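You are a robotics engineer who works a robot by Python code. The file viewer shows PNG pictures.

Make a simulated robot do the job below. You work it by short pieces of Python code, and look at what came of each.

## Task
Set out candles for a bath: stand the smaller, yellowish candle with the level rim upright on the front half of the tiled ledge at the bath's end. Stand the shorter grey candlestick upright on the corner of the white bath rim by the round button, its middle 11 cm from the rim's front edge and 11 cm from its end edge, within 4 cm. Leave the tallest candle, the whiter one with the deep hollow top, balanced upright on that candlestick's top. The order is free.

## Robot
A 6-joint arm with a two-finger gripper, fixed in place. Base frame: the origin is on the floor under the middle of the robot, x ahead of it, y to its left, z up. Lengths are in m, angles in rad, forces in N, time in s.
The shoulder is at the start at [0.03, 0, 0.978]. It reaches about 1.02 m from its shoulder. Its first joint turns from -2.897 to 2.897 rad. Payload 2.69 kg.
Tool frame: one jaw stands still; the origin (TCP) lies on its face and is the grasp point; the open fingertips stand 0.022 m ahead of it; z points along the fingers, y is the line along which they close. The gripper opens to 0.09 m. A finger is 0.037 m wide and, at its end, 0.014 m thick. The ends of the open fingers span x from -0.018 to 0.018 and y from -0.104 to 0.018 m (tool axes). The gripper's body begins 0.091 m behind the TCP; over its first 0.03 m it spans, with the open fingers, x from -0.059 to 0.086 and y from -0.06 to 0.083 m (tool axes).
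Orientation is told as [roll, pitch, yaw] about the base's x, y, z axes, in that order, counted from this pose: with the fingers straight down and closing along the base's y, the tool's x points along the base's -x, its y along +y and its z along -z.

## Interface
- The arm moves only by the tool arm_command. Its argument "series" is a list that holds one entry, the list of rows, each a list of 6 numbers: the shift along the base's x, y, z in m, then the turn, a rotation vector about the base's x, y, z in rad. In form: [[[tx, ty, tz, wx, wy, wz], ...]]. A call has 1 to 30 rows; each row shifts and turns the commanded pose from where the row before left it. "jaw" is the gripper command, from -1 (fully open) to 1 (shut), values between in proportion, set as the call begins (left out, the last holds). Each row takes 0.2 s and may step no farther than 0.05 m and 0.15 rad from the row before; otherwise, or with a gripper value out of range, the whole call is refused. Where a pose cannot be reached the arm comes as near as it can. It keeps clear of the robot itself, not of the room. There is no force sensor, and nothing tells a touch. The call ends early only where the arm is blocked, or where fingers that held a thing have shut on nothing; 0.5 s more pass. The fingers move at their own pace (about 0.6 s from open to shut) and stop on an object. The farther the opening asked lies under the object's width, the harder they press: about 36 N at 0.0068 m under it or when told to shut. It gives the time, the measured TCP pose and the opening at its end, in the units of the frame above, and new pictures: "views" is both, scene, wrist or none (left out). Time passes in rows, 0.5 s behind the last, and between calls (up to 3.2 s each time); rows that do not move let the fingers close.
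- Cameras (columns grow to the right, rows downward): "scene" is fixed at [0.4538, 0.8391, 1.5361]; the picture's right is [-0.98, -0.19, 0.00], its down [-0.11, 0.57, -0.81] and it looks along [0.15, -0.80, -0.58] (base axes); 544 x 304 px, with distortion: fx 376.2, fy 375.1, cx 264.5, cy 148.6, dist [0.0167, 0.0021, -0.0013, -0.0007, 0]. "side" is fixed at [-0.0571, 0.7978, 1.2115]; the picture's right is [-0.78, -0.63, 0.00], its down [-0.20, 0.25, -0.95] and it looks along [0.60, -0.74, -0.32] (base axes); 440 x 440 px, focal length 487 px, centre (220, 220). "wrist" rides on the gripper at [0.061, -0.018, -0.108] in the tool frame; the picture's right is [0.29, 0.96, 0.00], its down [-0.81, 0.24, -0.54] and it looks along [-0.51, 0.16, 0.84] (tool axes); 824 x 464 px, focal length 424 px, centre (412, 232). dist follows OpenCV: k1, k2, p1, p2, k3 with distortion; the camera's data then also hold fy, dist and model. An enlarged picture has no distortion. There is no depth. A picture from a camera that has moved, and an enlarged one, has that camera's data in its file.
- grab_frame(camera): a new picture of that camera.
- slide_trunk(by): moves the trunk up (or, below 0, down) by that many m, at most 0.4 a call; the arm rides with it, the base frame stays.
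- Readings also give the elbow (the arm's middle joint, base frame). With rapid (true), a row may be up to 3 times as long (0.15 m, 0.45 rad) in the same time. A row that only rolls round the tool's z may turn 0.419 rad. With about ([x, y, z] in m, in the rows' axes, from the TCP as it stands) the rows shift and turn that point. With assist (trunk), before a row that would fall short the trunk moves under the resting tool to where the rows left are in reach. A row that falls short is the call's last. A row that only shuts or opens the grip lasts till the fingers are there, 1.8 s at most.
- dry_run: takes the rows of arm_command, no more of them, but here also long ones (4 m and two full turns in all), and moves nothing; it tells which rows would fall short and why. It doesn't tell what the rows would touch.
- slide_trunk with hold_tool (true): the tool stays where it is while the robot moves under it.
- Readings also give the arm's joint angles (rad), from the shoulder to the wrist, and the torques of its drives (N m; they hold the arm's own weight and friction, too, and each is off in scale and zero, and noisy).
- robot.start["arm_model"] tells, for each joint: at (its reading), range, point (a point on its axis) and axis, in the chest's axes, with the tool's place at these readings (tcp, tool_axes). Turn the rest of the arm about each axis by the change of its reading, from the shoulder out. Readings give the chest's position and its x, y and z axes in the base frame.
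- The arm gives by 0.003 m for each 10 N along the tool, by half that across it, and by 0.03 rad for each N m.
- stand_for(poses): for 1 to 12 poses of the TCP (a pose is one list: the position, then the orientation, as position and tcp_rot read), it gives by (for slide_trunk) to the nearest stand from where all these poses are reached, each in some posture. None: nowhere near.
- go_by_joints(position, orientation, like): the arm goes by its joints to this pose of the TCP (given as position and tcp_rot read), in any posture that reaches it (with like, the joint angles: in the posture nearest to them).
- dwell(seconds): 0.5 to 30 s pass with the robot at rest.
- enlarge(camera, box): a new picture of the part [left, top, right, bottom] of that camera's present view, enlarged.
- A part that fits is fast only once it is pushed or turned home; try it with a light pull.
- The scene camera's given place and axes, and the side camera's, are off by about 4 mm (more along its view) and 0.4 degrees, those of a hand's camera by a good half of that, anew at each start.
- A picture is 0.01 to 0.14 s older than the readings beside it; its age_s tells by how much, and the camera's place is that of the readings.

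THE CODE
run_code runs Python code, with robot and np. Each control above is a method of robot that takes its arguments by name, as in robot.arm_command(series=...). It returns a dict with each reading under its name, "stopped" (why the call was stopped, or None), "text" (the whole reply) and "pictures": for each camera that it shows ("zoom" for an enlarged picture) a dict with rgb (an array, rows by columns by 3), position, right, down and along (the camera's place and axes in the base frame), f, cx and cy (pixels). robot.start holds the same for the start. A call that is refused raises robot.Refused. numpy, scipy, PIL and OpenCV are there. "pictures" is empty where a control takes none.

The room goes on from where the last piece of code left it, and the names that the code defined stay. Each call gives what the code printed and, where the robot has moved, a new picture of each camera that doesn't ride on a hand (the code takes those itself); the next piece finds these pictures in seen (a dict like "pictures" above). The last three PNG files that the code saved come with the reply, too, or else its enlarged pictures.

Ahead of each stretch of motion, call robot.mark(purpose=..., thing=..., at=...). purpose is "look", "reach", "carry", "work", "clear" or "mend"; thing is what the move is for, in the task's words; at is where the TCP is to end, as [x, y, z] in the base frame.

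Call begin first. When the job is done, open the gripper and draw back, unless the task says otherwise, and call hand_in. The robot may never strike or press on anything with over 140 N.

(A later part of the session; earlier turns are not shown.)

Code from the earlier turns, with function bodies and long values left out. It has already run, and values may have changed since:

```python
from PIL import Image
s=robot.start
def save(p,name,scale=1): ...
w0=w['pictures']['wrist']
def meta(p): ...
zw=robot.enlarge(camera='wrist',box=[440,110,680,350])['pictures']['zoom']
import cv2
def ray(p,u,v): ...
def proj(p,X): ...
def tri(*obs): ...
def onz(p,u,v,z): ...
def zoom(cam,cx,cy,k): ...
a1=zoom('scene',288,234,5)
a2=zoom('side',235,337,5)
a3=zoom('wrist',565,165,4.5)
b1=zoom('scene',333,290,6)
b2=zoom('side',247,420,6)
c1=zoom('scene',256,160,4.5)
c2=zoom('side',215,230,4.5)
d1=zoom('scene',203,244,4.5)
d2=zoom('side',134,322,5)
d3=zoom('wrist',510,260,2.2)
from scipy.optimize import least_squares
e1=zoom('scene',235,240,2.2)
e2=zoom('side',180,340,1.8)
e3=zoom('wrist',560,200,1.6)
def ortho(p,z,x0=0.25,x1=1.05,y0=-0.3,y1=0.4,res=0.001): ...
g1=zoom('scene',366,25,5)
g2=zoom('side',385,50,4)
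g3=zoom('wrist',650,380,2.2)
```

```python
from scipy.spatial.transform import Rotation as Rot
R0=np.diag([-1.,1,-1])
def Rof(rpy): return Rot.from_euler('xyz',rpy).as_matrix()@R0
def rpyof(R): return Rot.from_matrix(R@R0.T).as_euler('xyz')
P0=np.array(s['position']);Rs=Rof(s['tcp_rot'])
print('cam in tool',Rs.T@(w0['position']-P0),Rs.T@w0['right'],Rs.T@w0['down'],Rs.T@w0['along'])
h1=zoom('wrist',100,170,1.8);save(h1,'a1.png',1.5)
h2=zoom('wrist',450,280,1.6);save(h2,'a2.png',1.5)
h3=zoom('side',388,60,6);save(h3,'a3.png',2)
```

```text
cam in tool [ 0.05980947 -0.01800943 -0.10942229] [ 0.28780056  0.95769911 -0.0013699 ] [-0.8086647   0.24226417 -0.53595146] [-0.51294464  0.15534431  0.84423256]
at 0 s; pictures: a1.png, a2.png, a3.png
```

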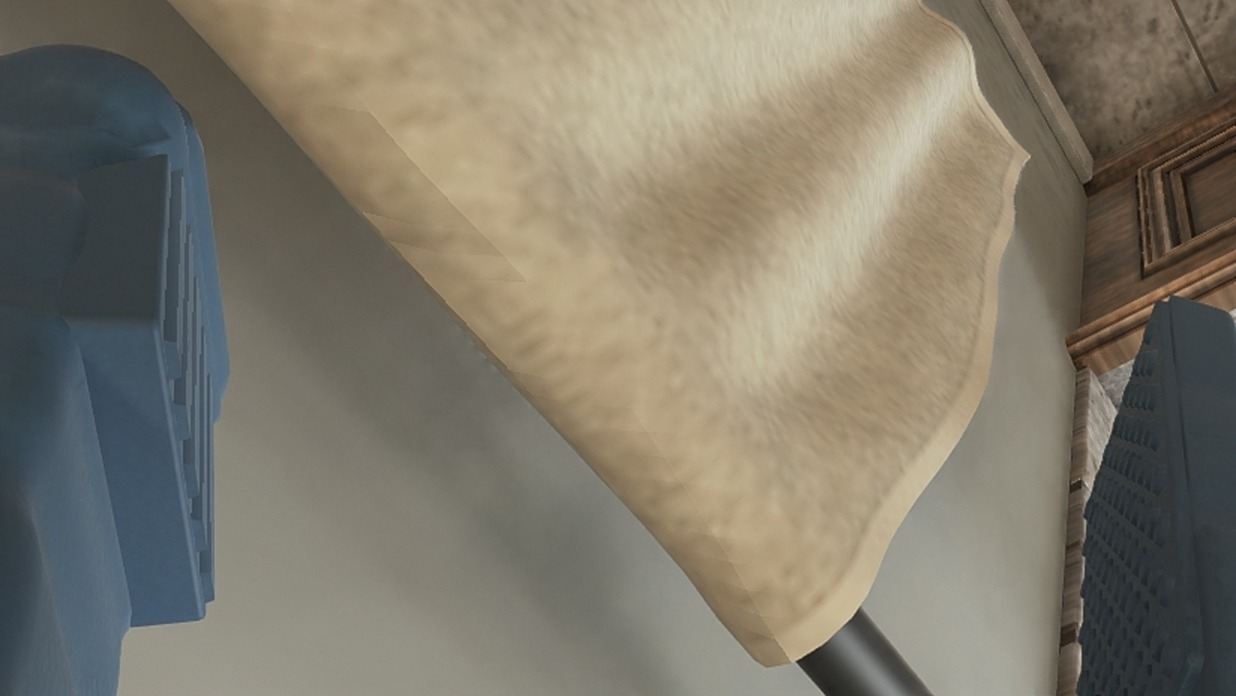

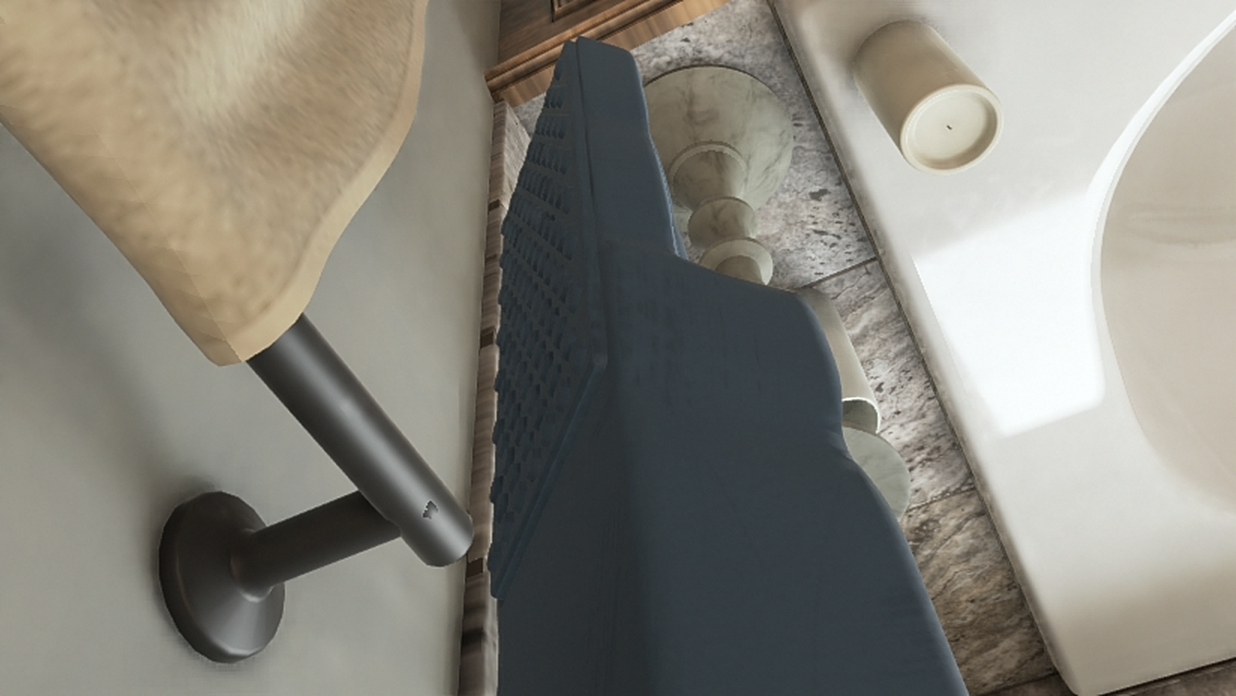

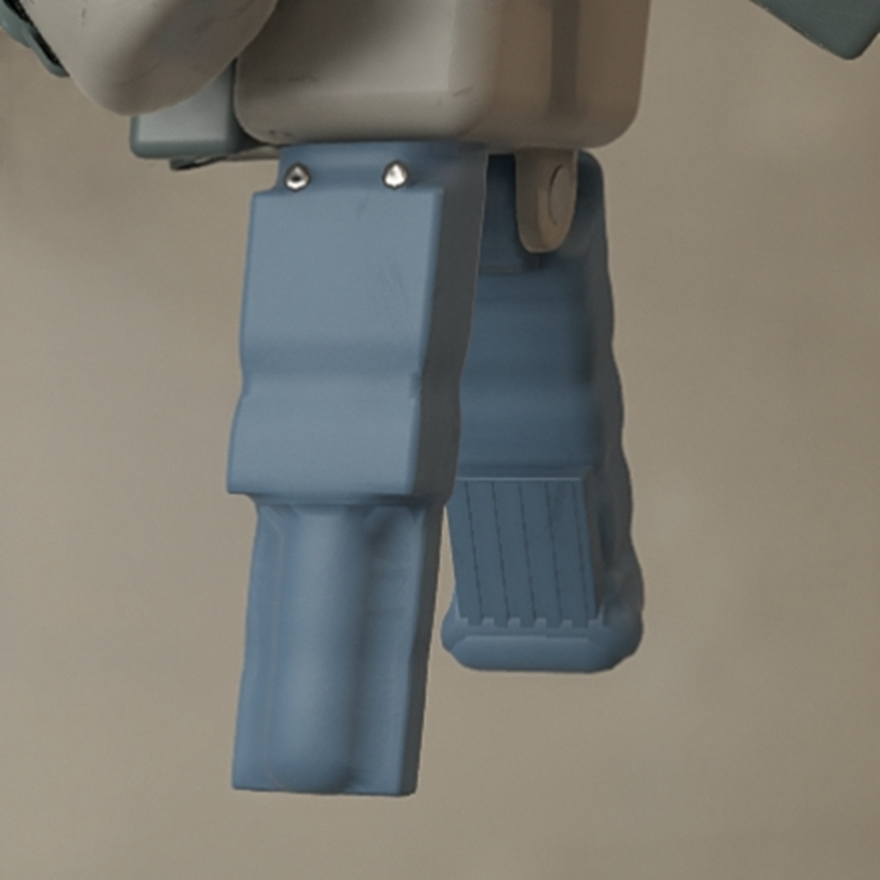

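```python
def tool_x(p,u,v,x,P=None,R=None):
    P=P0 if P is None else P;R=Rs if R is None else R
    o,d=ray(p,u,v);o=R.T@(o-P);d=R.T@d
    return (o+d*(x-o[0])/d[0]).round(4)
def tt(X): return (Rs.T@(X[0]-P0)).round(4),X[1]
print('pad tip near',tt(tri((h1,167/1.5,155/1.5),(h3,603/2,620/2))))
print('pad root near',tt(tri((h1,159/1.5,319/1.5),(h3,589/2,478/2))))
print('fixed tip near',tt(tri((h2,579/1.5,38/1.5),(h3,415/2,794/2))))
print('fixed tip outer near',tt(tri((h2,632/1.5,53/1.5),(h3,402/2,795/2),(g1,570/2,418/2))))
print('pivot',tt(tri((w0,10,432),(h3,560/2,194/2))))
for x in (0.012,0.015,0.018):
    print(x,tool_x(h1,167/1.5,155/1.5,x),tool_x(h1,159/1.5,319/1.5,x),tool_x(h1,204/1.5,615/1.5,-x))
print('fixed',tool_x(h2,579/1.5,38/1.5,0.018),tool_x(h2,603/1.5,362/1.5,0.018),tool_x(h2,497/1.5,598/1.5,-0.018))
print('fixed back',[tool_x(h2,u/1.5,v/1.5,0.018) for u,v in ((632,53),(675,255),(800,297),(845,440),(965,690))])
```

```text
pad tip near (array([ 0.0142, -0.088 , -0.0103]), [0.0027, 0.0027])
pad root near (array([ 0.0149, -0.0711, -0.0369]), [0.0023, 0.0023])
fixed tip near (array([0.0159, 0.0022, 0.0176]), [0.0021, 0.0021])
fixed tip outer near (array([0.0188, 0.0107, 0.0173]), [0.0047, 0.0008, 0.0045])
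pivot (array([ 0.0161, -0.0423, -0.0865]), [0.0006, 0.0006])
0.012 [ 0.012  -0.0868 -0.0115] [ 0.012  -0.0714 -0.0363] [-0.012  -0.0698 -0.0386]
0.015 [ 0.015  -0.0825 -0.0176] [ 0.015  -0.0681 -0.0409] [-0.015  -0.072  -0.0356]
0.018 [ 0.018  -0.0782 -0.0238] [ 0.018  -0.0647 -0.0455] [-0.018  -0.0741 -0.0327]
fixed [0.018  0.0011 0.0058] [ 0.018   0.     -0.0548] [-0.018   0.0024 -0.047 ]
fixed back [array([0.018 , 0.0078, 0.0058]), array([ 0.018 ,  0.0076, -0.0383]), array([ 0.018 ,  0.0186, -0.0399]), array([ 0.018 ,  0.0178, -0.0572]), array([ 0.018 ,  0.0195, -0.0759])]
at 0 s; pictures: none, as the robot has not moved
```

```python
zl=0.506
print('tub end edge foot (wrist)')
A=[onz(a3,181,120,zl),onz(a3,323,462,zl),onz(d3,775/1.5,293/1.5,zl),onz(d3,943/1.5,690/1.5,zl),onz(g3,484/1.2,427/1.2,zl)]
print(np.round(A,4))
d=A[-1]-A[0];print('angle',np.degrees(np.arctan2(d[1],d[0])))
print('back wall foot',onz(g3,400/1.2,452/1.2,zl),onz(g3,484/1.2,428/1.2,zl))
print('wood/tile line wrist',onz(a3,0,152,zl),onz(a3,175,68,zl))
print('wood/tile line side',onz(a2,582/2,208/2,zl),onz(a2,683/2,520/2,zl))
print('wood/tile line scene',onz(a1,330/2,0,zl),onz(a1,490/2,165/2,zl))
print('wall foot scene',onz(d1,0,405/2,zl),onz(d1,878/2,0,zl))
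print('wall foot side',onz(d2,0,441/2,zl),onz(a2,582/2,206/2,zl))
zr=0.553
print('rim front scene',onz(a1,692/2,298/2,zr-0.005),onz(b1,1025/2,612/2,zr-0.005))
print('rim front side',onz(a2,745/2,580/2,zr-0.01),onz(b2,879/2,458/2,zr-0.01))
print('rim end scene',onz(a1,465/2,360/2,zr-0.003),onz(d1,585/2,612/2,zr-0.003))
print('rim end side',onz(a2,600/2,526/2,zr-0.002),onz(d2,0,772/2,zr-0.002))
print('rim front foot wrist',onz(a3,215,33,zl),onz(a3,280,0,zl))
sc0=s['pictures']['scene'];sd0=s['pictures']['side']
print('rail mount',tri((sc0,597/2,104/2),(sd0,617/2,222/2),(w0,280,375)))
print('rail end',tri((sc0,614/2,118/2),(sd0,613/2,229/2),(w0,378,360)))
print('towel corner',tri((sc0,632/2,313/2),(sd0,653/2,529/2),(w0,380,98)))
print('white top',tri((d1,528/2,170/2),(d2,425/2,170/2)))
print('white bottom',tri((d1,567/2,445/2),(d2,459/2,680/2)))
print('stick base',tri((a1,232/2,268/2),(zw,275,158)))
```

```text
tub end edge foot (wrist)
[[ 0.5318 -0.0567  0.506 ]
 [ 0.6645  0.0738  0.506 ]
 [ 0.7188  0.1301  0.506 ]
 [ 1.0282  0.4381  0.506 ]
 [ 1.2052  0.6241  0.506 ]]
angle 45.31025741379042
back wall foot [1.27319376 0.55822816 0.506     ] [1.20679656 0.62507841 0.506     ]
wood/tile line wrist [ 0.56655248 -0.12387493  0.506     ] [ 0.5120362  -0.06815888  0.506     ]
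wood/tile line side [ 0.66299058 -0.22332319  0.506     ] [ 0.54890199 -0.10957722  0.506     ]
wood/tile line scene [ 0.64630122 -0.21113049  0.506     ] [ 0.57185517 -0.13619429  0.506     ]
wall foot scene [1.01073504 0.10987169 0.506     ] [ 0.73870818 -0.15683111  0.506     ]
wall foot side [0.98164709 0.0948648  0.506     ] [ 0.66366578 -0.22425907  0.506     ]
rim front scene [ 0.4896783  -0.04802325  0.548     ] [0.2643835  0.18003979 0.548     ]
rim front side [ 0.49104757 -0.0502902   0.543     ] [0.35695743 0.0838911  0.543     ]
rim end scene [ 0.56184418 -0.00480677  0.55      ] [0.75488068 0.18450081 0.55      ]
rim end side [ 0.52429114 -0.0369986   0.551     ] [0.79231646 0.2315998  0.551     ]
rim front foot wrist [ 0.49393534 -0.05854119  0.506     ] [ 0.47403538 -0.03912333  0.506     ]
rail mount (array([ 0.5674, -0.3356,  1.0786]), [0.0036, 0.0025, 0.0029])
rail end (array([ 0.5361, -0.2755,  1.0786]), [0.0055, 0.0054, 0.0022])
towel corner (array([ 0.4776, -0.3154,  0.6811]), [0.0037, 0.0005, 0.0034])
white top (array([0.7989, 0.0863, 0.6484]), [0.0024, 0.0024])
white bottom (array([0.7985, 0.0866, 0.5013]), [0.0018, 0.0018])
stick base (array([ 0.6493, -0.0609,  0.5123]), [0.0054, 0.0054])
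at 0 s; pictures: none, as the robot has not moved
```

```python
AM=s['arm_model'];q_at=np.array(AM['at']);QR=np.array(AM['range'])
chestP=np.array(s['chest position']);chestR=np.array(s['chest axes']).T
def fk(q,dz=0,full=False):
    R=np.eye(3);t=np.zeros(3);pts=[];Rs_=[]
    for i in range(7):
        p=np.array(AM['point'][i]);a=np.array(AM['axis'][i])
        pts.append(R@p+t)
        if np.linalg.norm(a)>0.5:
            Ri=Rot.from_rotvec(a/np.linalg.norm(a)*(q[i]-q_at[i])).as_matrix()
            t=R@(p-Ri@p)+t;R=R@Ri
        Rs_.append(R)
    P=chestR@(R@np.array(AM['tcp'])+t)+chestP+[0,0,dz]
    RR=chestR@R@np.array(AM['tool_axes']).T
    if full: return P,RR,np.array(pts)@chestR.T+chestP+[0,0,dz]
    return P,RR
print(fk(s['joint angles'],full=True))
idx=[0,1,3,4,5,6]
def ik(P,R,q0,dz=0):
    def f(x):
        q=np.zeros(7);q[idx]=x;p,r=fk(q,dz)
        return np.r_[p-P,0.3*Rot.from_matrix(r@R.T).as_rotvec()]
    x0=np.clip(np.array(q0)[idx],QR[idx,0]+1e-4,QR[idx,1]-1e-4)
    r=least_squares(f,x0,bounds=(QR[idx,0],QR[idx,1]));q=np.zeros(7);q[idx]=r.x
    return q,np.linalg.norm(r.fun)
def Rhp(h,p): return Rof([0,-np.radians(90-p),np.radians(h)])
def uv2xy(u,v): return np.array([(u-v),(u+v)])/np.sqrt(2)
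def xy2uv(X): X=np.asarray(X);return np.stack([X[...,0]+X[...,1],X[...,1]-X[...,0]],-1)/np.sqrt(2)
def fl(h): h=np.radians(h);return np.array([np.cos(h),np.sin(h),0]),np.array([-np.sin(h),np.cos(h),0])
def tcp_for(c,z,r,h,f=0):
    F,L=fl(h);return np.array([c[0],c[1],z])+L*r-F*f
def box(x0,x1,y0,y1,z0,z1,d=0.008):
    g=np.meshgrid(*[np.linspace(a,b,max(2,int(abs(b-a)/d)+1)) for a,b in((x0,x1),(y0,y1),(z0,z1))],indexing='ij')
    return np.stack([a.ravel() for a in g],1)
def grip_pts(th):
    th=np.radians(th)
    m=np.vstack([box(-.02,.02,.008,.028,0,.075,.005),box(-.02,.02,.004,.02,.075,.098,.005),box(-.014,.014,0,.008,.053,.082,.004)])
    mv=np.stack([m[:,0],-.042-m[:,2]*np.sin(th)-m[:,1]*np.cos(th),-.083+m[:,2]*np.cos(th)-m[:,1]*np.sin(th)],1)
    return {'fixed':np.vstack([box(-.0185,.0185,0,.016,-.038,.022,.005),box(-.0185,.0185,0,.022,-.091,-.038)]),'moving':mv,
     'body':box(-.059,.042,-.06,.042,-.17,-.091,.012),'cam':box(.05,.09,-.04,0,-.15,-.118),'cam2':box(.05,.076,-.04,0,-.118,-.1),'bulge':box(-.07,0,.02,.09,-.2,-.1,.012)}
def sd_cyl(X,c,r,z0,z1):
    a=np.hypot(X[:,0]-c[0],X[:,1]-c[1])-r;b=np.maximum(z0-X[:,2],X[:,2]-z1)
    return np.hypot(np.maximum(a,0),np.maximum(b,0))+np.minimum(np.maximum(a,b),0)
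def sd_box(X,lo,hi):
    Y=np.c_[xy2uv(X),X[:,2]];q=np.maximum(np.array(lo)-Y,Y-np.array(hi))
    return np.linalg.norm(np.maximum(q,0),axis=1)+np.minimum(q.max(1),0)
def sd_stick(X,c,z):
    return np.min([sd_cyl(X,c,r,z+a,z+b) for r,a,b in((.077,0,.02),(.06,.02,.04),(.04,.04,.075),(.032,.075,.375),(.04,.375,.388),(.054,.388,.396))],0)
ZR,ZL=0.553,0.504
W={'yellow':[np.array([.5236,.0338]),ZR],'white':[np.array([.7987,.0865]),ZL],'stick':[np.array([.652,-.062]),ZL]}
def env(X,W,skip=()):
    d={'rim':sd_box(X,[.308,-.412,0],[1.3,1.2,ZR]),'ledge':sd_box(X,[.28,-.64,0],[1.3,1.2,ZL]),'wall':sd_box(X,[-1,-.9,0],[2,-.628,2.5]),'towel':sd_box(X,[-.5,-.64,.66],[.2,-.545,1.11])}
    if 'yellow' in W:d['yellow']=sd_cyl(X,W['yellow'][0],.034,W['yellow'][1],W['yellow'][1]+.116)
    if 'white' in W:d['white']=sd_cyl(X,W['white'][0],.038,W['white'][1],W['white'][1]+.157)
    if 'stick' in W:d['stick']=sd_stick(X,*W['stick'])
    return {k:v for k,v in d.items() if k not in skip}
def clear(P,R,q,W,th=32,dz=0,skip=(),held=None):
    out={}
    parts={k:(v@R.T+P,0) for k,v in grip_pts(th).items()}
    _,_,J=fk(q,dz,True)
    seg=lambda a,b:np.linspace(a,b,25)
    parts['wrist']=(seg(P-R[:,2]*.17,J[5]),.055);parts['fore']=(np.vstack([seg(J[3],J[4]),seg(J[4],J[5])]),.055);parts['upper']=(seg(J[1],J[3]),.06)
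    if held is not None: parts['held']=(held@R.T+P,0)
    for k,(X,r) in parts.items():
        for e,d in env(X,W,skip).items(): out[k+'-'+e]=round(float(d.min()-r),3)
    return out
def top(o,n=5): return sorted(o.items(),key=lambda kv:kv[1])[:n]
qg=[-.2,1.3,0,1.8,0,-1.2,0]
def test(name,P,R,W,th=32,skip=(),dz=0):
    q,e=ik(P,R,qg,dz);print(name,P.round(3),q.round(2),round(e,4),top(clear(P,R,q,W,th,dz,skip)));return q
qy=test('ypick',tcp_for(W['yellow'][0],ZR+.085,.039,-5,.006),Rhp(-5,30),W)
for u in (.725,.74):
  for h in (-15,-30,-45):
    test(f'yplace {u} {h}',tcp_for(uv2xy(u,-.463),ZL+.085,.034,h,.006),Rhp(h,30),W,26,('yellow',))
W2=dict(W);W2['yellow']=[uv2xy(.74,-.463),ZL]
for h in (-20,0,20,40):
    test(f'spick {h}',tcp_for(W['stick'][0],.857,.03,h),Rhp(h,0),W2)
    test(f'splace {h}',tcp_for([.507,.095],.857+.05,.027,h),Rhp(h,0),W2,skip=('stick',))
W3=dict(W2);W3['stick']=[np.array([.507,.095]),ZR]
for h in (45,55,62):
    test(f'wpick {h}',tcp_for(W['white'][0],ZL+.105,.041,h),Rhp(h,5),W3,skip=('white',))
    test(f'wplace {h}',tcp_for(W3['stick'][0],ZR+.395+.105,.037,h),Rhp(h,5),W3,skip=('white',))
```

```text
(array([ 0.37542204, -0.3000449 ,  1.16221999]), array([[-1.00000202e+00, -2.36020965e-03,  3.85538981e-04],
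       [-2.35418687e-03,  9.99999283e-01, -3.50322847e-04],
       [-3.84710531e-04, -3.51199341e-04, -1.00000661e+00]]), array([[ 2.89892800e-02, -1.81680000e-04,  8.04649720e-01],
       [ 2.90007842e-02, -1.89513744e-04,  9.77750500e-01],
       [ 3.87474967e-02, -8.64387416e-03,  1.09872048e+00],
       [ 9.12393581e-02, -5.40706337e-02,  1.37685698e+00],
       [ 1.82992400e-01, -1.33539847e-01,  1.41122266e+00],
       [ 3.75325438e-01, -3.00042414e-01,  1.40022148e+00],
       [ 3.75277414e-01, -3.00055008e-01,  1.33022119e+00]]))
ypick [0.521 0.073 0.638] [-0.31  1.1   0.    2.36  0.35 -1.34  0.12] 0.0 [('fixed-yellow', 0.005), ('moving-yellow', 0.01), ('body-yellow', 0.052), ('fixed-rim', 0.058), ('cam-rim', 0.066)]
yplace 0.725 -15 [0.843 0.22  0.589] [-0.42  1.48  0.    0.98  1.2  -0.62 -0.74] 0.0 [('moving-white', -0.001), ('cam-rim', 0.017), ('cam2-rim', 0.02), ('fixed-rim', 0.024), ('body-rim', 0.045)]
yplace 0.725 -30 [0.852 0.218 0.589] [-0.46  1.64  0.    0.6   1.7  -0.82 -1.11] 0.0 [('moving-white', 0.001), ('cam-rim', 0.017), ('cam2-rim', 0.02), ('fixed-rim', 0.029), ('moving-rim', 0.04)]
yplace 0.725 -45 [0.86  0.214 0.589] [-0.48  1.81  0.    0.2   1.95 -1.05 -1.3 ] 0.0287 [('moving-white', 0.012), ('cam-rim', 0.017), ('cam2-rim', 0.02), ('moving-rim', 0.034), ('fixed-rim', 0.035)]
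yplace 0.74 -15 [0.854 0.23  0.589] [-0.43  1.52  0.    0.89  1.28 -0.61 -0.83] 0.0 [('moving-white', 0.012), ('cam-rim', 0.017), ('cam2-rim', 0.02), ('fixed-rim', 0.024), ('body-rim', 0.045)]
yplace 0.74 -30 [0.862 0.228 0.589] [-0.47  1.76  0.    0.35  1.83 -0.85 -1.3 ] 0.0 [('moving-white', 0.015), ('cam-rim', 0.017), ('cam2-rim', 0.02), ('fixed-rim', 0.029), ('moving-rim', 0.04)]
yplace 0.74 -45 [0.87  0.224 0.589] [-0.48  1.81  0.    0.2   1.95 -1.03 -1.3 ] 0.0397 [('cam-rim', 0.017), ('cam2-rim', 0.02), ('moving-white', 0.022), ('moving-rim', 0.034), ('fixed-rim', 0.035)]
spick -20 [ 0.662 -0.034  0.857] [-0.12  0.83  0.    2.19  0.47 -1.46 -0.06] 0.0 [('fixed-stick', -0.002), ('moving-stick', 0.016), ('body-stick', 0.037), ('bulge-stick', 0.058), ('cam2-stick', 0.068)]
splace -20 [0.516 0.12  0.907] [-0.65  0.64  0.    2.45  1.   -1.54 -0.04] 0.0 [('cam-rim', 0.264), ('moving-towel', 0.27), ('cam2-rim', 0.278), ('wrist-rim', 0.299), ('fore-rim', 0.299)]
spick 0 [ 0.652 -0.032  0.857] [ 0.08  0.81  0.    2.26 -0.08 -1.5   0.01] 0.0 [('fixed-stick', -0.002), ('moving-stick', 0.016), ('body-stick', 0.037), ('bulge-stick', 0.058), ('cam2-stick', 0.068)]
splace 0 [0.507 0.122 0.907] [-0.49  0.65  0.    2.57  0.51 -1.65  0.04] 0.019 [('moving-towel', 0.257), ('cam-rim', 0.264), ('cam2-rim', 0.278), ('moving-wall', 0.285), ('wrist-rim', 0.292)]
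spick 20 [ 0.642 -0.034  0.857] [ 0.29  0.82  0.    2.21 -0.64 -1.48  0.07] 0.0 [('fixed-stick', -0.002), ('moving-stick', 0.016), ('body-stick', 0.037), ('moving-wall', 0.054), ('bulge-stick', 0.058)]
splace 20 [0.498 0.12  0.907] [-0.14  0.69  0.    2.57 -0.24 -1.72 -0.03] 0.0393 [('moving-towel', 0.255), ('cam-rim', 0.264), ('moving-wall', 0.265), ('cam2-rim', 0.278), ('wrist-rim', 0.285)]
spick 40 [ 0.633 -0.039  0.857] [ 0.43  0.86  0.    2.03 -1.14 -1.47  0.22] 0.0 [('fixed-stick', -0.002), ('moving-stick', 0.016), ('wrist-towel', 0.034), ('fore-towel', 0.036), ('body-stick', 0.037)]
splace 40 [0.49  0.116 0.907] [ 0.14  0.64  0.    2.57 -0.85 -1.62 -0.05] 0.008 [('fore-towel', 0.228), ('wrist-towel', 0.238), ('body-towel', 0.242), ('moving-wall', 0.254), ('moving-towel', 0.254)]
wpick 45 [0.77  0.115 0.609] [ 0.09  1.5   0.    1.28 -0.93 -1.26  0.29] 0.0 [('body-rim', 0.024), ('cam-ledge', 0.026), ('wrist-rim', 0.032), ('fore-stick', 0.033), ('fore-rim', 0.037)]
wplace 45 [0.481 0.121 1.053] [ 0.16  0.07  0.    2.55 -1.05 -1.2   0.45] 0.0 [('cam2-stick', 0.064), ('cam-stick', 0.076), ('body-stick', 0.081), ('fixed-stick', 0.084), ('moving-stick', 0.084)]
wpick 55 [0.765 0.11  0.609] [ 0.14  1.54  0.    1.14 -1.18 -1.29  0.42] 0.0 [('cam-ledge', 0.026), ('body-rim', 0.034), ('cam2-ledge', 0.038), ('fixed-rim', 0.048), ('wrist-rim', 0.052)]
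wplace 55 [0.477 0.116 1.053] [ 0.24  0.14  0.    2.46 -1.3  -1.31  0.52] 0.0 [('cam2-stick', 0.064), ('cam-stick', 0.076), ('body-stick', 0.081), ('fixed-stick', 0.084), ('moving-stick', 0.084)]
wpick 62 [0.762 0.106 0.609] [ 0.17  1.59  0.    1.01 -1.33 -1.33  0.52] 0.0 [('cam-ledge', 0.026), ('cam2-ledge', 0.038), ('wrist-wall', 0.039), ('fore-wall', 0.039), ('body-rim', 0.046)]
wplace 62 [0.474 0.112 1.053] [ 0.28  0.19  0.    2.39 -1.44 -1.39  0.56] 0.0 [('cam2-stick', 0.064), ('cam-stick', 0.076), ('body-stick', 0.081), ('fixed-stick', 0.084), ('moving-stick', 0.084)]
at 0 s; pictures: none, as the robot has not moved
```

```python
Ry=Rhp(-8,30);Py=tcp_for(W['yellow'][0],ZR+.085,.040,-8,.006)
Ppre=Py-Ry[:,2]*0.095
qpre=test('pre',Ppre,Ry,W)
q0=np.array(s['joint angles'])
for t in np.linspace(0,1,13):
    q=q0+(qpre-q0)*t;P,R,J=fk(q,full=True)
    print(round(t,2),P.round(3),rpyof(R).round(2),J[5].round(2),top(clear(P,R,q,W),3))
print(robot.stand_for(poses=[list(Ppre)+list(rpyof(Ry)),list(Py)+list(rpyof(Ry)),list(tcp_for(uv2xy(.74,-.463),ZL+.085,.034,-12,.006))+list(rpyof(Rhp(-12,30)))])['text'])
```

```text
pre [0.442 0.086 0.686] [-0.51  1.02  0.    2.57  0.56 -1.41  0.26] 0.0042 [('fixed-yellow', 0.044), ('moving-yellow', 0.073), ('fixed-rim', 0.105), ('cam-rim', 0.116), ('cam2-rim', 0.117)]
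0.0 [ 0.375 -0.3    1.162] [-0. -0.  0.] [ 0.38 -0.3   1.4 ] [('moving-towel', 0.054), ('moving-wall', 0.058), ('fixed-towel', 0.062)]
0.08 [ 0.45  -0.282  1.094] [-0.01 -0.09  0.01] [ 0.43 -0.28  1.33] [('moving-towel', -0.015), ('fixed-towel', 0.013), ('moving-wall', 0.018)]
0.17 [ 0.513 -0.249  1.027] [-0.01 -0.18  0.  ] [ 0.47 -0.25  1.26] [('moving-towel', -0.047), ('fixed-towel', -0.003), ('moving-wall', -0.002)]
0.25 [ 0.562 -0.205  0.961] [ 0.   -0.27 -0.02] [ 0.5  -0.2   1.19] [('moving-towel', -0.043), ('body-towel', -0.014), ('wrist-towel', -0.011)]
0.33 [ 0.596 -0.156  0.899] [ 0.02 -0.35 -0.06] [ 0.52 -0.15  1.12] [('moving-wall', 0.012), ('moving-towel', 0.012), ('body-towel', 0.03)]
0.42 [ 0.613 -0.105  0.842] [ 0.03 -0.42 -0.11] [ 0.52 -0.1   1.06] [('fixed-stick', -0.001), ('body-stick', 0.031), ('moving-wall', 0.039)]
0.5 [ 0.615 -0.057  0.79 ] [ 0.04 -0.49 -0.16] [ 0.5  -0.05  1.  ] [('fixed-stick', -0.021), ('body-stick', -0.004), ('bulge-stick', -0.002)]
0.58 [ 0.603 -0.015  0.745] [ 0.05 -0.56 -0.21] [ 0.48 -0.    0.95] [('fixed-stick', 0.015), ('body-stick', 0.023), ('bulge-stick', 0.026)]
0.67 [0.581 0.018 0.71 ] [ 0.05 -0.64 -0.25] [0.44 0.04 0.9 ] [('fixed-yellow', 0.026), ('moving-stick', 0.048), ('fixed-stick', 0.055)]
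0.75 [0.551 0.044 0.685] [ 0.04 -0.72 -0.26] [0.4  0.07 0.86] [('fixed-yellow', -0.007), ('moving-yellow', 0.036), ('body-yellow', 0.065)]
0.83 [0.516 0.063 0.672] [ 0.03 -0.82 -0.25] [0.35 0.1  0.83] [('fixed-yellow', -0.007), ('moving-yellow', 0.032), ('body-yellow', 0.078)]
0.92 [0.48  0.076 0.672] [ 0.02 -0.93 -0.22] [0.29 0.11 0.81] [('fixed-yellow', 0.007), ('moving-yellow', 0.047), ('fixed-rim', 0.091)]
1.0 [0.445 0.087 0.683] [-0.01 -1.05 -0.14] [0.24 0.12 0.8 ] [('fixed-yellow', 0.042), ('moving-yellow', 0.07), ('fixed-rim', 0.103)]
by: None
at 0 s; pictures: scene, side
```

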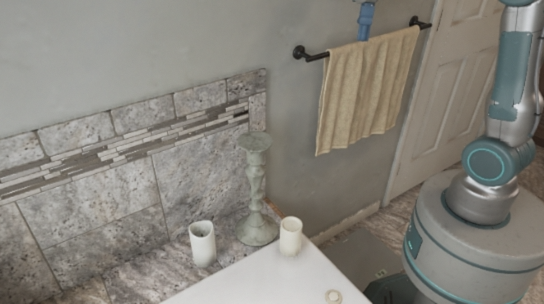

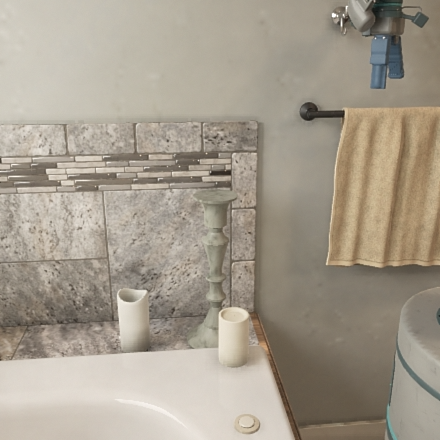

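```python
from scipy.interpolate import CubicSpline,PchipInterpolator
def pose6(P,R): return [float(x) for x in list(P)+list(rpyof(R))]
HY=8.5
Ry=Rhp(HY,30);Py=tcp_for(W['yellow'][0],ZR+.085,.040,HY,.006)
cands={'ypick':(Py,Ry),'yplace':(tcp_for(uv2xy(.74,-.463),ZL+.085,.034,-12,.006),Rhp(-12,30)),
'spick':(tcp_for(W['stick'][0],.857,.03,10),Rhp(10,0)),'splace':(tcp_for([.507,.095],.907,.027,55),Rhp(55,0)),
'wpick':(tcp_for(W['white'][0],ZL+.105,.041,55),Rhp(55,5)),'wplace':(tcp_for(W3['stick'][0],ZR+.5,.037,55),Rhp(55,5))}
for k,v in cands.items(): print(k,robot.stand_for(poses=[pose6(*v)])['text'])
def rows_from(poses,P,R):
    rows=[]
    for p,r in poses:
        rows.append([float(x) for x in np.r_[p-P,Rot.from_matrix(r@R.T).as_rotvec()]]);P,R=p,r
    return rows
def check(poses,q,W,th=32,skip=(),held=None,dz=0,every=1):
    for i,(P,R) in enumerate(poses):
        q,e=ik(P,R,q,dz)
        if i%every==0 or i==len(poses)-1: print(i,P.round(3),q[idx].round(2),round(e,4),top(clear(P,R,q,W,th,dz,skip,held),3))
    return q
def planar(az,r,z,p,roll):
    P=np.array([.029+r*np.cos(np.radians(az)),r*np.sin(np.radians(az)),z])
    return P,Rhp(az,p)@Rot.from_rotvec([0,0,np.radians(roll)]).as_matrix()
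az0=np.degrees(np.arctan2(P0[1],P0[0]-.029));r0=np.hypot(P0[1],P0[0]-.029)
print(az0,r0,rpyof(planar(az0,r0,P0[2],90,az0)[1]),np.degrees(np.arctan2(Py[1],Py[0]-.029)),np.hypot(Py[1],Py[0]-.029))
K=np.array([[az0,r0,P0[2],90,az0],[-18,.43,1.08,80,-24],[0,.42,.94,67,-8],[7.5,.43,.79,52,0]])
sp=CubicSpline([0,.36,.70,1],K,bc_type='natural')
def ease(n,a=.25):
    t=np.linspace(0,1,2001);v=np.minimum(1,np.minimum(t,1-t)/a+.08);c=np.cumsum(v);c=(c-c[0])/(c[-1]-c[0])
    return np.interp(np.arange(1,n+1)/n,t,c)
path1=[planar(*sp(t)) for t in ease(18,.2)]
check(path1,q0,W)
rows=rows_from(path1,P0,Rs)
print(np.linalg.norm(np.array(rows)[:,:3],axis=1).max(),np.linalg.norm(np.array(rows)[:,3:],axis=1).max())
print(robot.dry_run(series=[rows])['text'])
camP=np.array([.061,-.018,-.108]);camR=np.stack([Rs.T@w0[k] for k in('right','down','along')],1)
def wcam(P,R): 
    A=R@camR;return dict(position=P+R@camP,right=A[:,0],down=A[:,1],along=A[:,2],f=423.8,cx=412,cy=232)
pts=np.array([[.5236,.0338,.668],[.5236,.0338,.553],[.7987,.0865,.65],[.7987,.0865,.504],[.652,-.062,.504],[.652,-.062,.9],[1.28,.55,.504],[1.28,.55,.9]])
for i in (8,10,12,14,17): print(i,proj(wcam(*path1[i]),pts).round().tolist())
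```

```text
ypick by: 0.0
yplace by: 0.0
code14:9: UserWarning: Gimbal lock detected. Setting third angle to zero since it is not possible to uniquely determine all angles.
  for k,v in cands.items(): print(k,robot.stand_for(poses=[pose6(*v)])['text'])
spick by: 0.0
splace by: 0.0
wpick by: 0.0
wplace by: 0.0
-40.71696745461147 0.4620411237108662 [0. 0. 0.] 8.537816819564934 0.488163310445976
0 [ 0.383 -0.295  1.158] [ 0.69  0.11  1.52  0.    1.51 -0.7 ] 0.0 [('moving-towel', 0.051), ('moving-wall', 0.056), ('fixed-towel', 0.059)]
1 [ 0.391 -0.279  1.152] [ 0.66  0.09  1.56  0.    1.48 -0.67] 0.0 [('moving-towel', 0.045), ('fixed-towel', 0.061), ('moving-wall', 0.061)]
2 [ 0.402 -0.255  1.143] [ 0.6   0.06  1.61  0.    1.42 -0.63] 0.0 [('moving-towel', 0.038), ('fixed-towel', 0.068), ('moving-wall', 0.069)]
3 [ 0.414 -0.224  1.129] [ 0.53  0.03  1.69  0.    1.35 -0.58] 0.0 [('moving-towel', 0.028), ('fixed-towel', 0.08), ('moving-wall', 0.082)]
4 [ 0.424 -0.192  1.115] [ 0.45 -0.    1.76 -0.    1.27 -0.53] 0.0 [('moving-towel', 0.026), ('fixed-towel', 0.095), ('moving-wall', 0.096)]
5 [ 0.432 -0.161  1.098] [ 0.38 -0.03  1.84 -0.    1.19 -0.47] 0.0 [('moving-towel', 0.03), ('body-towel', 0.104), ('fixed-towel', 0.111)]
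6 [ 0.438 -0.13   1.078] [ 0.31 -0.05  1.92 -0.    1.09 -0.41] 0.0 [('moving-towel', 0.047), ('body-towel', 0.105), ('moving-wall', 0.13)]
7 [ 0.443 -0.1    1.055] [ 0.24 -0.07  2.01 -0.    0.99 -0.35] 0.0 [('moving-towel', 0.065), ('body-towel', 0.116), ('moving-wall', 0.148)]
8 [ 0.446 -0.071  1.029] [ 0.17 -0.08  2.1  -0.    0.87 -0.3 ] 0.0 [('moving-towel', 0.084), ('body-towel', 0.134), ('moving-wall', 0.166)]
9 [ 0.448 -0.044  1.001] [ 0.1  -0.08  2.18 -0.    0.73 -0.24] 0.0 [('moving-towel', 0.106), ('fixed-stick', 0.153), ('body-towel', 0.157)]
10 [ 0.448 -0.02   0.971] [ 0.05 -0.06  2.27 -0.    0.58 -0.19] 0.0 [('moving-towel', 0.127), ('fixed-stick', 0.142), ('moving-stick', 0.153)]
11 [0.449 0.    0.94 ] [-0.   -0.03  2.35 -0.    0.42 -0.14] 0.0 [('moving-stick', 0.134), ('fixed-stick', 0.138), ('moving-towel', 0.146)]
12 [0.45  0.017 0.907] [-0.04  0.02  2.43 -0.    0.24 -0.1 ] 0.0 [('moving-stick', 0.121), ('fixed-stick', 0.14), ('moving-towel', 0.161)]
13 [0.451 0.03  0.874] [-0.07  0.09  2.5  -0.    0.04 -0.06] 0.0 [('moving-stick', 0.118), ('fixed-stick', 0.147), ('body-stick', 0.16)]
14 [0.453 0.041 0.841] [-0.1   0.18  2.55  0.   -0.17 -0.04] 0.0 [('moving-stick', 0.123), ('fixed-yellow', 0.149), ('body-stick', 0.152)]
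15 [0.454 0.049 0.814] [-0.12  0.28  2.57  0.   -0.31 -0.02] 0.0064 [('fixed-yellow', 0.123), ('moving-stick', 0.132), ('body-stick', 0.15)]
16 [0.455 0.054 0.797] [-0.13  0.35  2.57  0.   -0.4  -0.01] 0.0113 [('fixed-yellow', 0.107), ('moving-yellow', 0.139), ('moving-stick', 0.139)]
17 [0.455 0.056 0.79 ] [-0.13  0.38  2.57  0.   -0.44  0.  ] 0.0131 [('fixed-yellow', 0.1), ('moving-yellow', 0.131), ('moving-stick', 0.139)]
0.03884756448692411 0.06043865491983013
would fall short: row 16, 17, 18 (row 16: joint 3 at its end (1 is at the shoulder); short by 0.024 m and 0.052 rad; the last pose is in reach with the trunk moved by 0.15 m; with assist the robot looks for a place from which the rows are in reach)
8 [[520.0, 73.0], [517.0, 33.0], [449.0, 236.0], [456.0, 179.0], [413.0, 72.0], [348.0, 274.0], [524.0, 365.0], [533.0, 535.0]]
10 [[486.0, 39.0], [491.0, -12.0], [419.0, 217.0], [432.0, 152.0], [379.0, 32.0], [268.0, 281.0], [509.0, 339.0], [507.0, 509.0]]
12 [[448.0, 15.0], [463.0, -55.0], [392.0, 205.0], [411.0, 129.0], [341.0, -5.0], [183.0, 316.0], [500.0, 313.0], [490.0, 481.0]]
14 [[407.0, 13.0], [435.0, -91.0], [370.0, 202.0], [393.0, 111.0], [301.0, -36.0], [103.0, 382.0], [496.0, 288.0], [481.0, 455.0]]
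17 [[367.0, 34.0], [407.0, -106.0], [353.0, 205.0], [379.0, 103.0], [265.0, -51.0], [49.0, 448.0], [495.0, 269.0], [476.0, 435.0]]
at 0 s; pictures: scene, side
```

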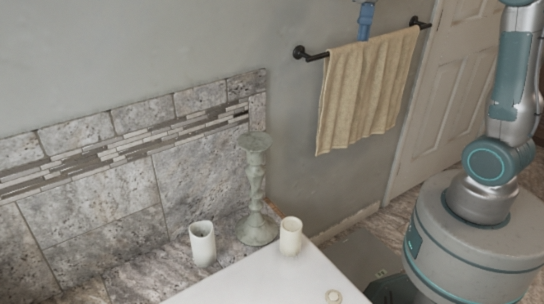

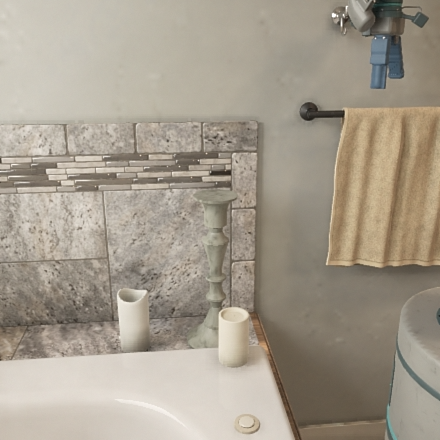

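```python
K=np.array([[az0,r0,P0[2],90,az0],[-18,.415,1.09,83,-22],[0,.44,.96,73,-6],[7.8,.465,.81,61,0]])
sp=CubicSpline([0,.36,.70,1],K,bc_type='natural')
path1=[planar(*sp(t)) for t in ease(18,.2)]
qe=check(path1,q0,W)
rows=rows_from(path1,P0,Rs)
K2=np.array([K[-1],[8.6,.468,.70,38,0],[8.54,.4882,.638,30,0]])
sp2=CubicSpline([0,.62,1],K2,bc_type='natural')
path2=[planar(*sp2(t)) for t in ease(12,.2)]
check(path2,qe,W)
print(robot.dry_run(series=[rows_from(path1+path2,P0,Rs)])['text'])
```

```text
0 [ 0.382 -0.294  1.159] [ 0.69  0.11  1.52  0.    1.51 -0.7 ] 0.0 [('moving-towel', 0.051), ('moving-wall', 0.057), ('fixed-towel', 0.06)]
1 [ 0.388 -0.277  1.153] [ 0.66  0.08  1.56  0.    1.48 -0.67] 0.0 [('moving-towel', 0.046), ('fixed-towel', 0.065), ('moving-wall', 0.065)]
2 [ 0.396 -0.25   1.145] [ 0.6   0.05  1.62  0.    1.44 -0.62] 0.0 [('moving-towel', 0.04), ('fixed-towel', 0.076), ('moving-wall', 0.078)]
3 [ 0.404 -0.217  1.134] [ 0.53  0.01  1.69  0.    1.38 -0.56] 0.0 [('moving-towel', 0.036), ('fixed-towel', 0.092), ('moving-wall', 0.095)]
4 [ 0.41  -0.185  1.121] [ 0.45 -0.02  1.77  0.    1.32 -0.5 ] 0.0 [('moving-towel', 0.039), ('fixed-towel', 0.11), ('moving-wall', 0.112)]
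5 [ 0.417 -0.155  1.106] [ 0.38 -0.05  1.84 -0.    1.25 -0.44] 0.0 [('moving-towel', 0.047), ('body-towel', 0.114), ('fixed-towel', 0.127)]
6 [ 0.424 -0.125  1.088] [ 0.31 -0.06  1.9  -0.    1.18 -0.38] 0.0 [('moving-towel', 0.061), ('body-towel', 0.114), ('fixed-towel', 0.144)]
7 [ 0.433 -0.097  1.067] [ 0.24 -0.07  1.96 -0.    1.09 -0.32] 0.0 [('moving-towel', 0.074), ('body-towel', 0.12), ('moving-wall', 0.157)]
8 [ 0.443 -0.07   1.044] [ 0.17 -0.06  2.03 -0.    0.99 -0.25] 0.0 [('moving-towel', 0.087), ('body-towel', 0.133), ('moving-wall', 0.17)]
9 [ 0.452 -0.045  1.018] [ 0.11 -0.04  2.08 -0.    0.88 -0.2 ] 0.0 [('moving-towel', 0.103), ('body-towel', 0.151), ('fixed-stick', 0.159)]
10 [ 0.461 -0.021  0.99 ] [ 0.05 -0.02  2.14 -0.    0.76 -0.15] 0.0 [('moving-towel', 0.121), ('fixed-stick', 0.139), ('moving-stick', 0.154)]
11 [0.469 0.    0.96 ] [-0.    0.02  2.2  -0.    0.62 -0.1 ] 0.0 [('fixed-stick', 0.125), ('moving-stick', 0.126), ('moving-towel', 0.139)]
12 [0.475 0.018 0.928] [-0.04  0.07  2.26 -0.    0.48 -0.07] 0.0 [('moving-stick', 0.103), ('fixed-stick', 0.12), ('moving-towel', 0.156)]
13 [0.48  0.033 0.895] [-0.07  0.13  2.31 -0.    0.32 -0.04] 0.0 [('moving-stick', 0.089), ('fixed-stick', 0.123), ('body-stick', 0.14)]
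14 [0.484 0.046 0.861] [-0.1   0.2   2.36 -0.    0.15 -0.02] 0.0 [('moving-stick', 0.087), ('body-stick', 0.122), ('fixed-stick', 0.133)]
15 [0.487 0.055 0.835] [-0.12  0.26  2.39 -0.    0.02 -0.01] 0.0 [('moving-stick', 0.092), ('body-stick', 0.112), ('fixed-yellow', 0.138)]
16 [0.489 0.061 0.818] [-0.13  0.31  2.41  0.   -0.07 -0.  ] 0.0 [('moving-stick', 0.099), ('body-stick', 0.109), ('fixed-yellow', 0.121)]
17 [0.49  0.063 0.81 ] [-0.14  0.33  2.42  0.   -0.11 -0.  ] 0.0 [('moving-stick', 0.103), ('body-stick', 0.109), ('fixed-yellow', 0.114)]
0 [0.489 0.063 0.805] [-0.14  0.34  2.43  0.   -0.16 -0.  ] 0.0 [('moving-stick', 0.105), ('fixed-yellow', 0.108), ('body-stick', 0.11)]
1 [0.489 0.064 0.792] [-0.14  0.39  2.47  0.   -0.29  0.  ] 0.0 [('fixed-yellow', 0.095), ('moving-stick', 0.106), ('body-stick', 0.115)]
2 [0.488 0.066 0.774] [-0.14  0.45  2.51  0.   -0.47  0.  ] 0.0 [('fixed-yellow', 0.078), ('moving-yellow', 0.104), ('moving-stick', 0.108)]
3 [0.487 0.067 0.756] [-0.14  0.54  2.54  0.   -0.65  0.  ] 0.0 [('fixed-yellow', 0.06), ('moving-yellow', 0.086), ('moving-stick', 0.109)]
4 [0.487 0.068 0.738] [-0.15  0.63  2.55  0.   -0.83  0.  ] 0.0 [('fixed-yellow', 0.043), ('moving-yellow', 0.069), ('moving-stick', 0.11)]
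5 [0.489 0.069 0.72 ] [-0.15  0.73  2.55  0.   -0.98  0.  ] 0.0 [('fixed-yellow', 0.027), ('moving-yellow', 0.054), ('moving-stick', 0.11)]
6 [0.491 0.07  0.703] [-0.15  0.82  2.54  0.   -1.12  0.  ] 0.0 [('fixed-yellow', 0.013), ('moving-yellow', 0.041), ('body-yellow', 0.107)]
7 [0.495 0.071 0.686] [-0.15  0.91  2.51  0.   -1.22  0.  ] 0.0 [('fixed-yellow', 0.008), ('moving-yellow', 0.031), ('body-yellow', 0.092)]
8 [0.5   0.071 0.67 ] [-0.15  0.98  2.48  0.   -1.3   0.  ] 0.0 [('fixed-yellow', 0.007), ('moving-yellow', 0.021), ('body-yellow', 0.078)]
9 [0.506 0.072 0.654] [-0.15  1.05  2.44  0.   -1.37  0.  ] 0.0 [('fixed-yellow', 0.006), ('moving-yellow', 0.014), ('body-yellow', 0.065)]
10 [0.51  0.072 0.643] [-0.15  1.1   2.41  0.   -1.41  0.  ] 0.0 [('fixed-yellow', 0.006), ('moving-yellow', 0.01), ('body-yellow', 0.055)]
11 [0.512 0.072 0.638] [-0.15  1.12  2.4   0.   -1.42  0.  ] 0.0 [('fixed-yellow', 0.006), ('moving-yellow', 0.009), ('body-yellow', 0.052)]
every row is in reach
at 0 s; pictures: scene, side
```

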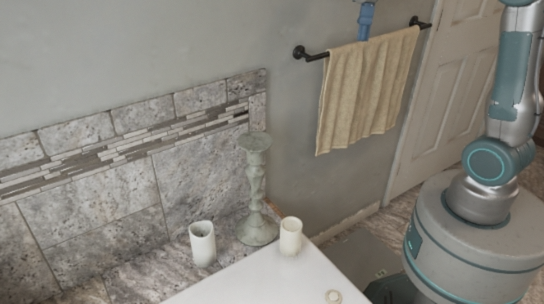

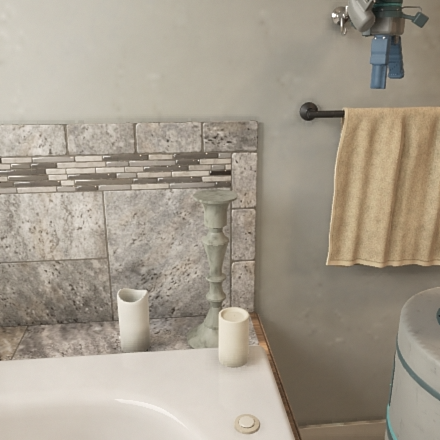

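```python
import warnings;warnings.filterwarnings('ignore')
K=np.array([[az0,r0,P0[2],90,az0],[-18,.415,1.09,83,-22],[1,.44,.95,72,-5],[8.4,.468,.772,55,0]])
sp=CubicSpline([0,.33,.66,1],K,bc_type='natural')
path1=[planar(*sp(t)) for t in ease(19,.2)]
cmd=[P0.copy(),Rs.copy()];LOG=[]
def go(poses,jaw=None,views='both',dry=True,**kw):
    global cmd,last
    rows=rows_from(poses,*cmd)
    if dry:
        t=robot.dry_run(series=[rows])['text']
        if 'every row is in reach' not in t: raise RuntimeError(t)
    if jaw is not None: kw['jaw']=jaw
    r=robot.arm_command(series=[rows],views=views,**kw);last=r
    cmd=[poses[-1][0].copy(),poses[-1][1].copy()]
    print(r['text']);print('stopped',r['stopped'],'err',(np.array(r['position'])-cmd[0]).round(4),Rot.from_matrix(Rof(r['tcp_rot'])@cmd[1].T).as_rotvec().round(4))
    LOG.append((cmd,r));return r
robot.mark(purpose='reach',thing='smaller yellowish candle',at=[float(x) for x in Py])
r1=go(path1)
w1=r1['pictures']['wrist'];save(w1,'w.png',1.5)
```

```text
t: 5.0
position: [0.4891, 0.0684, 0.7733]
tcp_rot: [0.0, -0.609, 0.151]
grip_width: 0.0898
joint angles: [-0.15, 0.443, 0.0, 2.487, 0.002, -0.401, -0.002]
joint torques: [0.36, -19.27, -0.33, -4.99, 0.16, -1.01, -0.01]
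elbow: [0.2363, 0.0306, 1.3274]
joints allow a turn about the tool's z of: [2.967, -2.967]
trunk travel left (down, up): [-0.047, 0.493]
chest position: [0.0022, -0.0001, 0.9786]
chest axes: [[1.0, 0.0, -0.0024], [0.0, 1.0, -0.0003], [0.0024, 0.0003, 1.0]]
stopped None err [-0.0029  0.      0.0013] [-0.0003  0.0018  0.0044]
at 5 s; pictures: scene, side, w.png
```

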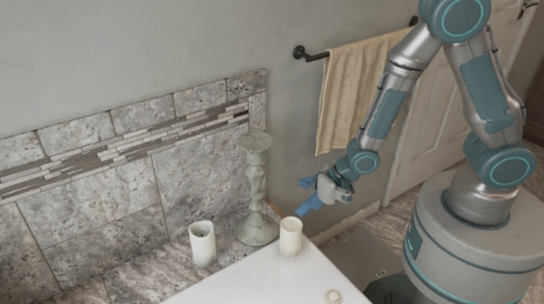

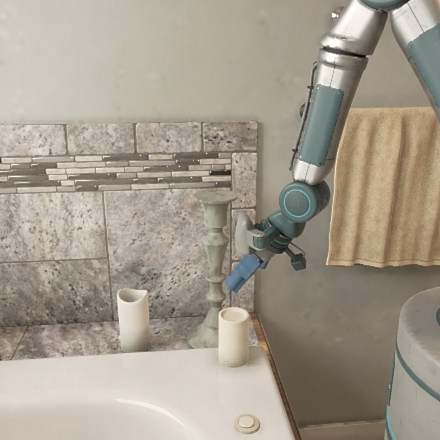

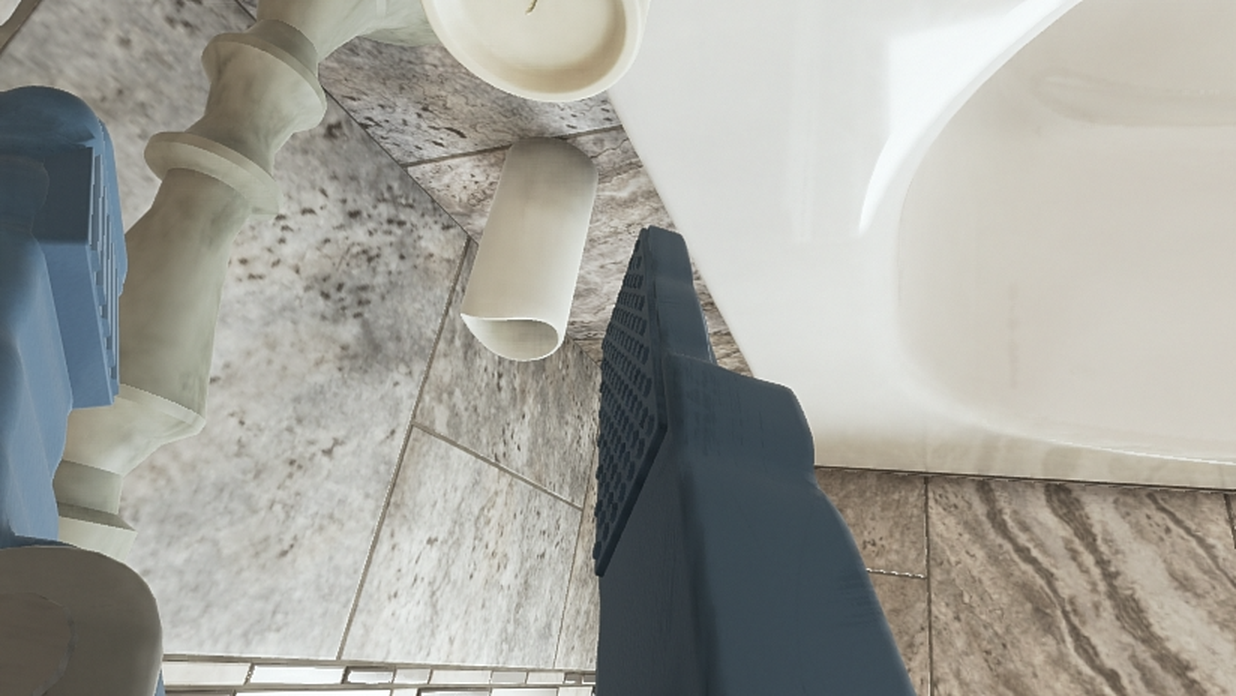

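```python
P1=np.array(r1['position']);R1=Rof(r1['tcp_rot'])
print('cam in tool',R1.T@(w1['position']-P1),[ (R1.T@w1[k]).round(4) for k in ('right','down','along')])
i1=zoom('scene',318,195,5);i2=zoom('side',262,255,4.5);i3=zoom('wrist',350,100,2.2)
save(i1,'a1.png',2);save(i2,'a2.png',2);save(i3,'a3.png',1.5)
```

```text
cam in tool [ 0.05922908 -0.01619355 -0.10787569] [array([2.877e-01, 9.578e-01, 8.000e-04]), array([-0.8088,  0.2434, -0.5353]), array([-0.5128,  0.1534,  0.8447])]
at 5 s; pictures: a1.png, a2.png, a3.png
```

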